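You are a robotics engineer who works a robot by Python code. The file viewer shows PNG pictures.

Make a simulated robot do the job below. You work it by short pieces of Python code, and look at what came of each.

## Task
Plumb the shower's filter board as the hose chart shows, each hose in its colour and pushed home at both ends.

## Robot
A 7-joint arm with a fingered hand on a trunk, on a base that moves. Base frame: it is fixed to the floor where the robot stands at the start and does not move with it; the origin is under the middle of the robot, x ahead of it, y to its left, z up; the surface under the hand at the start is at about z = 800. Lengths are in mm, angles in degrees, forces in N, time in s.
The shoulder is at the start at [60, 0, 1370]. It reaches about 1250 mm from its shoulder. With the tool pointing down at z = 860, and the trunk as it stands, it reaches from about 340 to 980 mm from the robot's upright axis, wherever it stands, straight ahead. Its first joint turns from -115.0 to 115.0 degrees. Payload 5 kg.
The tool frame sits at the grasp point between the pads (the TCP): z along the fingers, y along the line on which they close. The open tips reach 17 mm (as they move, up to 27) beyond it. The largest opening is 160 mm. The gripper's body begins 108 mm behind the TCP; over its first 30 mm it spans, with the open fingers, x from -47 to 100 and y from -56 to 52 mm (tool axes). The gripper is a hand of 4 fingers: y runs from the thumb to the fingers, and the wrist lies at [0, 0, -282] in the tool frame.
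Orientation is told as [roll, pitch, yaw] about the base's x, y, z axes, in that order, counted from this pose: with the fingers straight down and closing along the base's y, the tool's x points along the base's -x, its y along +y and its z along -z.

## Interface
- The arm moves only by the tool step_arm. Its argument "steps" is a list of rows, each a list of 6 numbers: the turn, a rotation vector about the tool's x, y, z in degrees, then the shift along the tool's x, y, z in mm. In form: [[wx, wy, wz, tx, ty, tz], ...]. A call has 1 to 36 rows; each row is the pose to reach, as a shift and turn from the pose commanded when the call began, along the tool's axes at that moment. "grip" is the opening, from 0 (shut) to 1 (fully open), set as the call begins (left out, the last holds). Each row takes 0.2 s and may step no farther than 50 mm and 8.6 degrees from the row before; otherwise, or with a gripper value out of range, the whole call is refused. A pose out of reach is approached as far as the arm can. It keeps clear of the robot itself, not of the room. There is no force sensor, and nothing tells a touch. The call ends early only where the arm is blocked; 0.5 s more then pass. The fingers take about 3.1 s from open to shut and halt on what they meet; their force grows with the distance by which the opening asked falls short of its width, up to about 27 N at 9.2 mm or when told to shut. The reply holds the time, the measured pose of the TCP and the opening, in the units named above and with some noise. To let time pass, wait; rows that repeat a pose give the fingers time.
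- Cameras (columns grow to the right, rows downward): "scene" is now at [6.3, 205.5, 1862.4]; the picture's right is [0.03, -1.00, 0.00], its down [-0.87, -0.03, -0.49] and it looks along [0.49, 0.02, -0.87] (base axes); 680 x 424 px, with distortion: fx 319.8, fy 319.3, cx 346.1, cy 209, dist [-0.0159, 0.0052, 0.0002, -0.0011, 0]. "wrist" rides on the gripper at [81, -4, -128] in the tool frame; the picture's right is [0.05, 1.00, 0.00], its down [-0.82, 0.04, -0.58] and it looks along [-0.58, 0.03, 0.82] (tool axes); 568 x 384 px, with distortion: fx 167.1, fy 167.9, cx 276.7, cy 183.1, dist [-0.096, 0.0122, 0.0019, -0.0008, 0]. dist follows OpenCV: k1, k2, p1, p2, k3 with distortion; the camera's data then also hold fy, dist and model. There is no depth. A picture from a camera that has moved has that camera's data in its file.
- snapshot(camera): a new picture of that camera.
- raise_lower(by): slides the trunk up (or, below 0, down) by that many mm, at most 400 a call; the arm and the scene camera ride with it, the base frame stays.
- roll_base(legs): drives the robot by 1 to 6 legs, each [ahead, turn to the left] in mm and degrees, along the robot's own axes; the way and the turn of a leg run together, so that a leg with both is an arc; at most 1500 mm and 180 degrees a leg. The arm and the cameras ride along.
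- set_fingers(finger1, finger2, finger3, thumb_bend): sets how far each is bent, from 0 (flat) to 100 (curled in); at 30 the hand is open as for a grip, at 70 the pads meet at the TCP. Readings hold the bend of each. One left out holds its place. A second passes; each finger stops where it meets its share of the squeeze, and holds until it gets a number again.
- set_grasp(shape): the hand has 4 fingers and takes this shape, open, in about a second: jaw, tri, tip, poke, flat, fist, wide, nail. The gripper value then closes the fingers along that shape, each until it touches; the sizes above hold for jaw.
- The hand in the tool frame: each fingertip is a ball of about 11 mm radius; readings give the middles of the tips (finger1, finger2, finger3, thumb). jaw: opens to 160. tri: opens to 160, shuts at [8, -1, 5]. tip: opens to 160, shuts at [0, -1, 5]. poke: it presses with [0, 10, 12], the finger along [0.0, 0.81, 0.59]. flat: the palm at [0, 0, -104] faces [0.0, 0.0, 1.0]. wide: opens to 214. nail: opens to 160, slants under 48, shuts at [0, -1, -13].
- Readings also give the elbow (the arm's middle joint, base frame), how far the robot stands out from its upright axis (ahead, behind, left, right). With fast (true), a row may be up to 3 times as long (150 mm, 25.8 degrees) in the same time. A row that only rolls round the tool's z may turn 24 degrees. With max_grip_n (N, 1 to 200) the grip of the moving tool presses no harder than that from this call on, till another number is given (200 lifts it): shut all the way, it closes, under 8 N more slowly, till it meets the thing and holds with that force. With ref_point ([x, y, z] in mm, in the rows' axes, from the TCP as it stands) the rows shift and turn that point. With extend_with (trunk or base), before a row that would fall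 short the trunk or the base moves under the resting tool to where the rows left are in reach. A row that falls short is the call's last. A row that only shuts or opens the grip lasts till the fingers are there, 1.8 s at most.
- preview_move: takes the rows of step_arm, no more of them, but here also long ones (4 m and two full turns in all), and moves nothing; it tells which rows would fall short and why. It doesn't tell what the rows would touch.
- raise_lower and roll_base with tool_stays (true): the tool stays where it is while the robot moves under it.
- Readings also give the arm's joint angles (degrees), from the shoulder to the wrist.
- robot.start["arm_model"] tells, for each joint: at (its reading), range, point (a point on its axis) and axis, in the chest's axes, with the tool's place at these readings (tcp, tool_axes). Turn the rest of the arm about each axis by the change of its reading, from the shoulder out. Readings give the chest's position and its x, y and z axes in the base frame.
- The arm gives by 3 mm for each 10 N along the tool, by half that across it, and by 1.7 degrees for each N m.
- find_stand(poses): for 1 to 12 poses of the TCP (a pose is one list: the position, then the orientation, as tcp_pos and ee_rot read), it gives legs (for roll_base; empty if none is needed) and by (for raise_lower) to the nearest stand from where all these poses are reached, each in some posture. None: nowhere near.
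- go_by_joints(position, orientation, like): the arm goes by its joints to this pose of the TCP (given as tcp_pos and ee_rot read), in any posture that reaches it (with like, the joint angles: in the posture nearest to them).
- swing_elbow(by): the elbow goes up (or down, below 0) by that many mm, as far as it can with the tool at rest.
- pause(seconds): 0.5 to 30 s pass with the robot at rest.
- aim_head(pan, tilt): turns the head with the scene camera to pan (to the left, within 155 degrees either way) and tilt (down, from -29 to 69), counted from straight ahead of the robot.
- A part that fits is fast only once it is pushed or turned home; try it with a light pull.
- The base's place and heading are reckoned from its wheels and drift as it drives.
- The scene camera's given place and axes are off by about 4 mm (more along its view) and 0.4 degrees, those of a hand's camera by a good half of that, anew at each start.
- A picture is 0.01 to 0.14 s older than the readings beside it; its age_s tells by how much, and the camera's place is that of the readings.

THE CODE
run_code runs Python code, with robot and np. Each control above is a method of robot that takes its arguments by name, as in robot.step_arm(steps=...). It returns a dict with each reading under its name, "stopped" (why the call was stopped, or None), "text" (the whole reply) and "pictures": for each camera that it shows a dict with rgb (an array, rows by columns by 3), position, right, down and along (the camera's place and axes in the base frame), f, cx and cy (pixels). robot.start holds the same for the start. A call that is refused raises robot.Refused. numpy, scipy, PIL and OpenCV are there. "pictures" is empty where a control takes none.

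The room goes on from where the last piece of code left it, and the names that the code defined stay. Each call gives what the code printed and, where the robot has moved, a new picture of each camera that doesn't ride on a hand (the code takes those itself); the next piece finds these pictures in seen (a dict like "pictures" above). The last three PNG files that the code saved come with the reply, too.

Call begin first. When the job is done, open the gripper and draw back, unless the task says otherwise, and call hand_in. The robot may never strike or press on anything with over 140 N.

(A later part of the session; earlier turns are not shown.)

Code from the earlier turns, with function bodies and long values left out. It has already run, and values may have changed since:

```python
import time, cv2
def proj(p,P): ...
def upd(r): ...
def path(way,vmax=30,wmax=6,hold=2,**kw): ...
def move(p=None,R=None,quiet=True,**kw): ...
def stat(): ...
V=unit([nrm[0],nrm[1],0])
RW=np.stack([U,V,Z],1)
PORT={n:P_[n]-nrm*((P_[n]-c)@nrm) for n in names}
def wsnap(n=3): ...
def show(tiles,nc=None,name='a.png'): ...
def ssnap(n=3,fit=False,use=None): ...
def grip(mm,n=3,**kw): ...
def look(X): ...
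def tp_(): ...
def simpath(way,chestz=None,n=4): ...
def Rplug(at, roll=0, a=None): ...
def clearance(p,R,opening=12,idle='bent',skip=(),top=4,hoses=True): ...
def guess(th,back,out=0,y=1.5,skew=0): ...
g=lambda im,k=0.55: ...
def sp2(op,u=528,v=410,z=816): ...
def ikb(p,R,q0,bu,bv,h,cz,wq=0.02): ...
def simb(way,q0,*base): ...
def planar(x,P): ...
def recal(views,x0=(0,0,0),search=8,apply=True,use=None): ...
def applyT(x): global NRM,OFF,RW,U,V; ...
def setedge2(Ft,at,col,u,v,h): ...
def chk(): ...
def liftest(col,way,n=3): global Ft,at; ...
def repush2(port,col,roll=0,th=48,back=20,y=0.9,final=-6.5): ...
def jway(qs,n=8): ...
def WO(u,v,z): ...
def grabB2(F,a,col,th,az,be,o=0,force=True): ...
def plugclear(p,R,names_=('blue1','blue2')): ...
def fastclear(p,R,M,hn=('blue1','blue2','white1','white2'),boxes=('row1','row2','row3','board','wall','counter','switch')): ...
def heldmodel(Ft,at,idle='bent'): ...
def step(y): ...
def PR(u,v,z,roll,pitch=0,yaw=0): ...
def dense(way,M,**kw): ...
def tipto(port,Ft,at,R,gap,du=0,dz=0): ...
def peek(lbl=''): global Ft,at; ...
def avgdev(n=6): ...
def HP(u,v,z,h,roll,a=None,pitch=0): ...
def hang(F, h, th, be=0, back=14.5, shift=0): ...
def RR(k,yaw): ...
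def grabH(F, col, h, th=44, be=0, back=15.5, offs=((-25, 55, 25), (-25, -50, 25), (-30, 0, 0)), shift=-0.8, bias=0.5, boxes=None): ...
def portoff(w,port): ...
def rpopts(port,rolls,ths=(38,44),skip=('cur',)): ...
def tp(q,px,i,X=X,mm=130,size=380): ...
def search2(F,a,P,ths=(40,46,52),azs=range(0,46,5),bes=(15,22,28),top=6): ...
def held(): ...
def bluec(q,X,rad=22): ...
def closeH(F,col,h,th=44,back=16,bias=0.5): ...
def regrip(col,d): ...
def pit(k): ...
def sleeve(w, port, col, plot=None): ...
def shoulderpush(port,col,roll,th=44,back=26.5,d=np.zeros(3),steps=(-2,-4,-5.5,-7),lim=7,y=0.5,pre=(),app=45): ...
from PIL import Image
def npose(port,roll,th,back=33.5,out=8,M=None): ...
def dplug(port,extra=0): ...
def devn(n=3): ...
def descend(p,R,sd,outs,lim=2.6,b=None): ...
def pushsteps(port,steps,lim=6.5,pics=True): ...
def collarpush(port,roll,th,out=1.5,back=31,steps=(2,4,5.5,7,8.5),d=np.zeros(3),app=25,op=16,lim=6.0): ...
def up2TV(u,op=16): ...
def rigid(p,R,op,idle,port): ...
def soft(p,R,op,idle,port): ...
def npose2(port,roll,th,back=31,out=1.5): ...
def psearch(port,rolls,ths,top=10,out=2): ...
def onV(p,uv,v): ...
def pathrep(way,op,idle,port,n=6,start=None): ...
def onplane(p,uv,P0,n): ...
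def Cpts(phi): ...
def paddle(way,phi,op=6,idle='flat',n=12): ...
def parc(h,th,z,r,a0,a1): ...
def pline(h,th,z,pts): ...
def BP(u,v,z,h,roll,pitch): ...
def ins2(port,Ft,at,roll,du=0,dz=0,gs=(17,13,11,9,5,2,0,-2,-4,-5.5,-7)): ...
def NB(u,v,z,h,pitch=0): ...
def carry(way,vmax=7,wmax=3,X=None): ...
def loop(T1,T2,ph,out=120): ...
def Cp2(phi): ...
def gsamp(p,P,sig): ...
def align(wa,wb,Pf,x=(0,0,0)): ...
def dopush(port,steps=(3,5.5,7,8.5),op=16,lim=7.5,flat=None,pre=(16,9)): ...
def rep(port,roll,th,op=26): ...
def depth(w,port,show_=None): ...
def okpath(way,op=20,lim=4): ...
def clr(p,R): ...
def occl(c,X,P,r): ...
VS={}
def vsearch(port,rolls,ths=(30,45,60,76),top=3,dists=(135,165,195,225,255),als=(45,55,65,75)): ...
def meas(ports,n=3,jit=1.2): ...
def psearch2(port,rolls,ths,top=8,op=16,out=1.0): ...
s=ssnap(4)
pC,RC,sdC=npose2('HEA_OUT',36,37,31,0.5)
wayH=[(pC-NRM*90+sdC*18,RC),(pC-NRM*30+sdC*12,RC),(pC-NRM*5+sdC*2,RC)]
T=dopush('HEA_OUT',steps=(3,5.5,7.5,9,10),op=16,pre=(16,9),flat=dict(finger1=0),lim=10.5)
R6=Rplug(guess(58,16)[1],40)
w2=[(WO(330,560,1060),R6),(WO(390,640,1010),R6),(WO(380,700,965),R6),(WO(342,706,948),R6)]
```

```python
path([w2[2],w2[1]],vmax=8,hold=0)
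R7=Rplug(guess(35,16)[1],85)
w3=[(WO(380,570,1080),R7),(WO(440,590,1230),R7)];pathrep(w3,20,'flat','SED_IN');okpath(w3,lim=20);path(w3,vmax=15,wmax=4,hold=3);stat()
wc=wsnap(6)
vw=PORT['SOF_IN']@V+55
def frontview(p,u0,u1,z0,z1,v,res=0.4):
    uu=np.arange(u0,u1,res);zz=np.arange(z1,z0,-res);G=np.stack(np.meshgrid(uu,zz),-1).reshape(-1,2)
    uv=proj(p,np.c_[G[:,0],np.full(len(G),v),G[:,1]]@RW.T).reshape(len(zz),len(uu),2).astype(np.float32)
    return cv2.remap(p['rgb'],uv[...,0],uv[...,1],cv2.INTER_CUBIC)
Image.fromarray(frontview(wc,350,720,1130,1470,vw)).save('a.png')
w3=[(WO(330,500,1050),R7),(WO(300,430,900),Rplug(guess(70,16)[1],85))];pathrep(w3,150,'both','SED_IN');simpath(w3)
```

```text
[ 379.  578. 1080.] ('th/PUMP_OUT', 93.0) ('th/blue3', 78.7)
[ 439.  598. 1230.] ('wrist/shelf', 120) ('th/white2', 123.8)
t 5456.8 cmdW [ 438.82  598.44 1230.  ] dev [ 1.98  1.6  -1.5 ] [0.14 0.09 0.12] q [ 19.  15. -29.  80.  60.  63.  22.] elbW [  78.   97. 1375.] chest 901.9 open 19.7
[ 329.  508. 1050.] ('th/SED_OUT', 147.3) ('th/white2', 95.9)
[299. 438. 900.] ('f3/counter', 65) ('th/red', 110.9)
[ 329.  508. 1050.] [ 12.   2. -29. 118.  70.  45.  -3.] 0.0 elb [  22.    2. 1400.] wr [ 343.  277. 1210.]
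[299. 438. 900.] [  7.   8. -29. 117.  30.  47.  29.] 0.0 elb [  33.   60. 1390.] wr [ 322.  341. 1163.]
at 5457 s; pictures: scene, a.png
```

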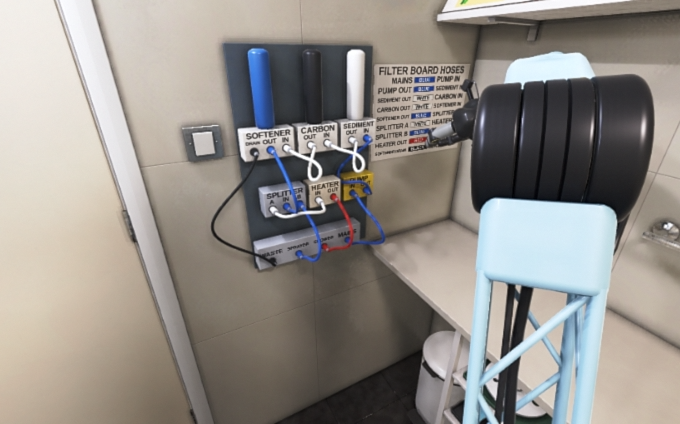

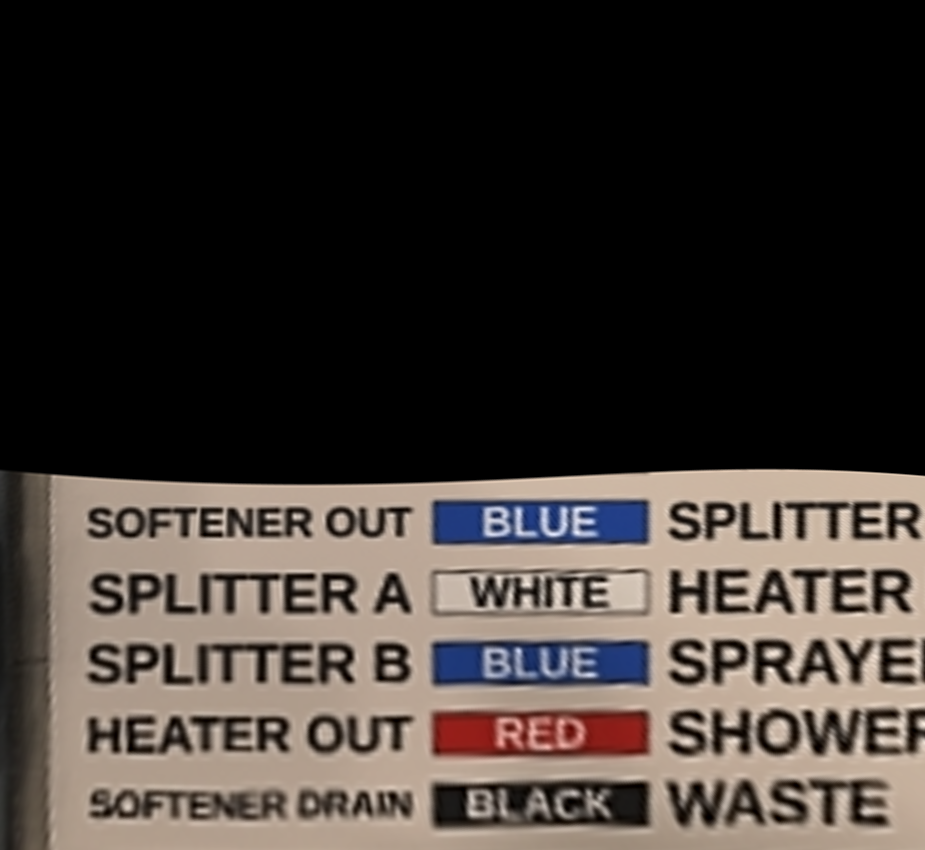

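```python
Rk=Rplug(guess(80,16)[1],88)
w3=[(WO(320,480,1040),Rplug(guess(55,16)[1],85)),(WO(230,400,860),Rk),(WO(190,370,740),Rk)];pathrep(w3,20,'flat','SED_IN');simpath(w3);okpath(w3,lim=25)
print(clearance(*w3[-1],160,'both',top=3))
path(w3,vmax=20,wmax=5,hold=2);grip(160,12,max_grip_n=200);upd(robot.pause(seconds=10));stat();print(tp_())
look(WO(330,780,1170));s=ssnap(8)
Image.fromarray(frontview(s,-230,480,780,1500,PORT['SOF_IN']@V-15,0.6)).save('a.png')
Image.fromarray(frontview(s,350,780,1120,1450,vw,0.4)).save('b.png')
```

```text
[ 319.  488. 1040.] ('wrist/shelf', 146) ('th/white2', 137.1)
[229. 408. 860.] ('f3/counter', 54) ('cam/red', 123.4)
[189. 378. 740.] ('f3/counter', 23) ('cam/red', 123.3)
[ 319.  488. 1040.] [  8.   3. -29. 109.  38.  51.  27.] 0.0 elb [  22.   14. 1398.] wr [ 339.  326. 1269.]
[229. 408. 860.] [ -2.   6. -28. 124.  15.  44.  47.] 0.0 elb [  14.   46. 1394.] wr [ 238.  359. 1137.]
[189. 378. 740.] [ -3.  13. -27. 136.  28.  28.  34.] 0.0 elb [  17.  105. 1380.] wr [ 198.  329. 1017.]
Traceback (most recent call last):
  File "code503", line 2, in <module>
    w3=[(WO(320,480,1040),Rplug(guess(55,16)[1],85)),(WO(230,400,860),Rk),(WO(190,370,740),Rk)];pathrep(w3,20,'flat','SED_IN');simpath(w3);okpath(w3,lim=25)
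                                                                                                                                           ~~~~~~^^^^^^^^^^^
  File "code481", line 8, in okpath
    if c[1]<lim: raise Halt('too close %s at %s'%(c,toW(pp).round()))
                 ^^^^^^^^^^^^^^^^^^^^^^^^^^^^^^^^^^^^^^^^^^^^^^^^^^^^
Halt: too close ('f3/counter', 23) at [209. 393. 800.]
at 5457 s; pictures: none, as the robot has not moved
```

```python
w3=[(WO(300,480,1040),Rplug(guess(55,16)[1],85)),(WO(170,410,880),Rk),(WO(120,380,760),Rk)];pathrep(w3,20,'flat','SED_IN');simpath(w3);okpath(w3,lim=40)
print(clearance(*w3[-1],160,'both',top=3))
path(w3,vmax=20,wmax=5,hold=2);grip(160,12,max_grip_n=200);upd(robot.pause(seconds=10));stat();print(tp_())
look(WO(330,780,1170));s=ssnap(8)
Image.fromarray(frontview(s,-230,480,780,1500,PORT['SOF_IN']@V-15,0.6)).save('a.png')
Image.fromarray(frontview(s,350,780,1120,1450,vw,0.4)).save('b.png')
```

```text
[ 299.  488. 1040.] ('wrist/shelf', 149) ('th/white2', 130.9)
[169. 418. 880.] ('f3/counter', 100) ('cam/red', 112.2)
[119. 388. 760.] ('f3/counter', 89) ('cam/red', 112.4)
[ 299.  488. 1040.] [  6.   1. -28. 111.  36.  50.  29.] 0.0 elb [  16.    1. 1400.] wr [ 319.  326. 1269.]
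[169. 418. 880.] [ -9.   2. -27. 125.  10.  45.  58.] 0.0 elb [   3.   16. 1399.] wr [ 178.  369. 1157.]
[119. 388. 760.] [-12.   8. -26. 138.  20.  27.  51.] 0.0 elb [  -4.   70. 1390.] wr [ 128.  339. 1037.]
[('f1/counter', 112), ('f3/counter', 112), ('f3/rack', 122)]
t 5478.9 cmdW [118.82 388.44 760.  ] dev [ 2.01  2.05 -1.8 ] [ 0.22 -0.03 -0.11] q [ -1.   8. -15. 138.  17.  26.  54.] elbW [   7.   72. 1393.] chest 901.9 open 160.0
[29.9, 124.5, -14.1] [-0.3, 89.7, 6.7] [-29.7, 125.2, -14.6] [0.0, -93.2, 4.1] open 160.0 bend [1.0, 30.0, 1.0, 30.0]
at 5480 s; pictures: scene, a.png, b.png
```

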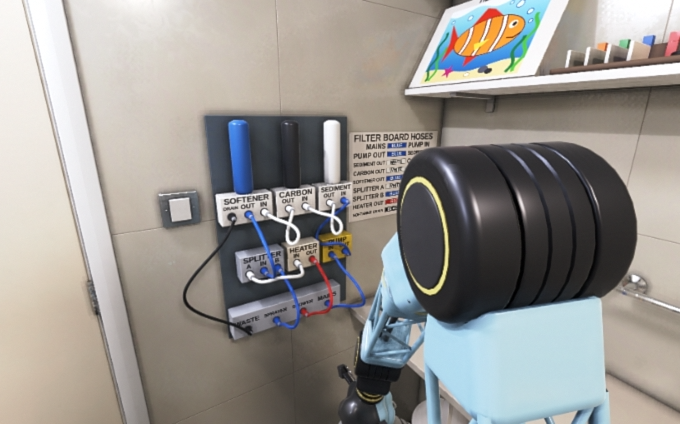

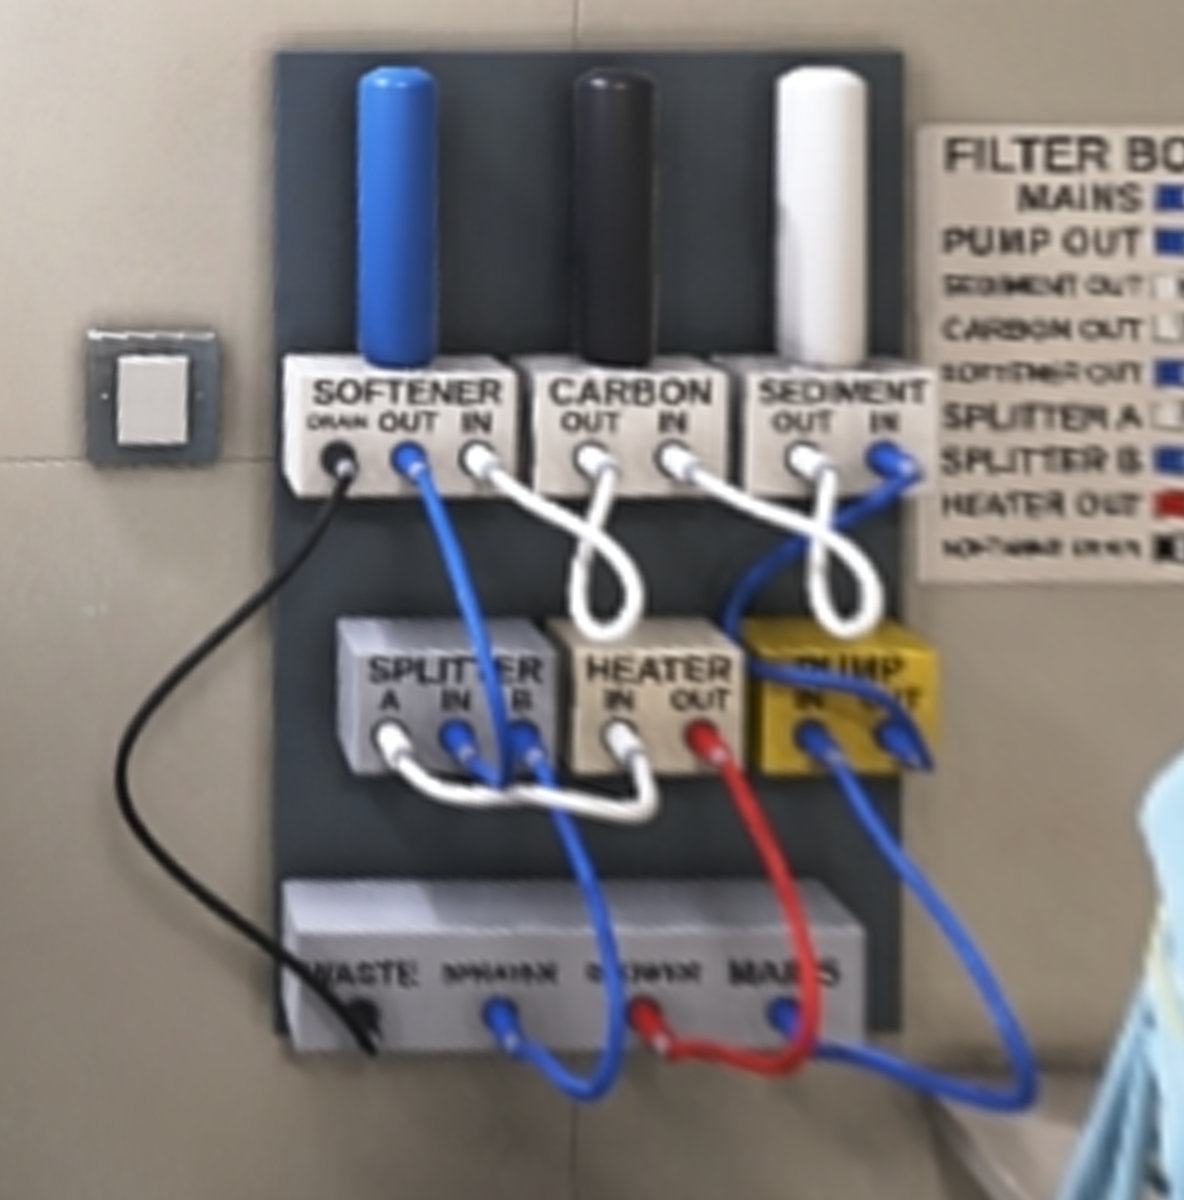

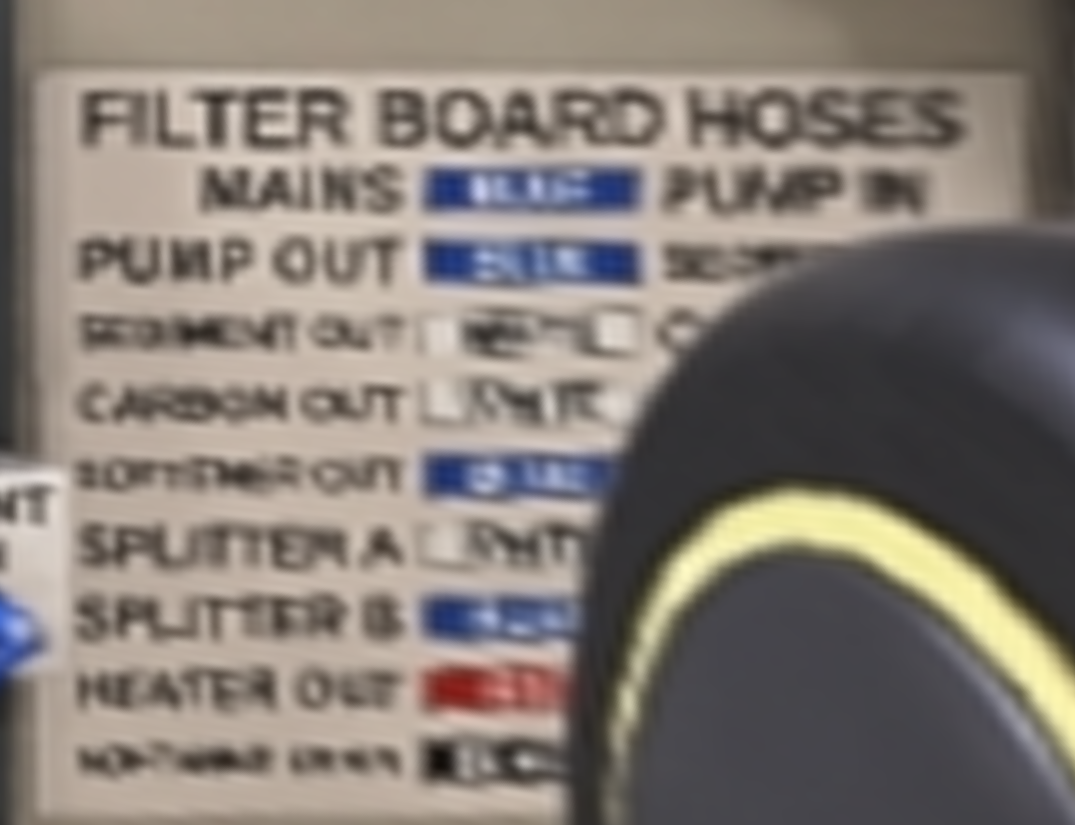

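Request:
hand_in()

```text
Handed in.
```

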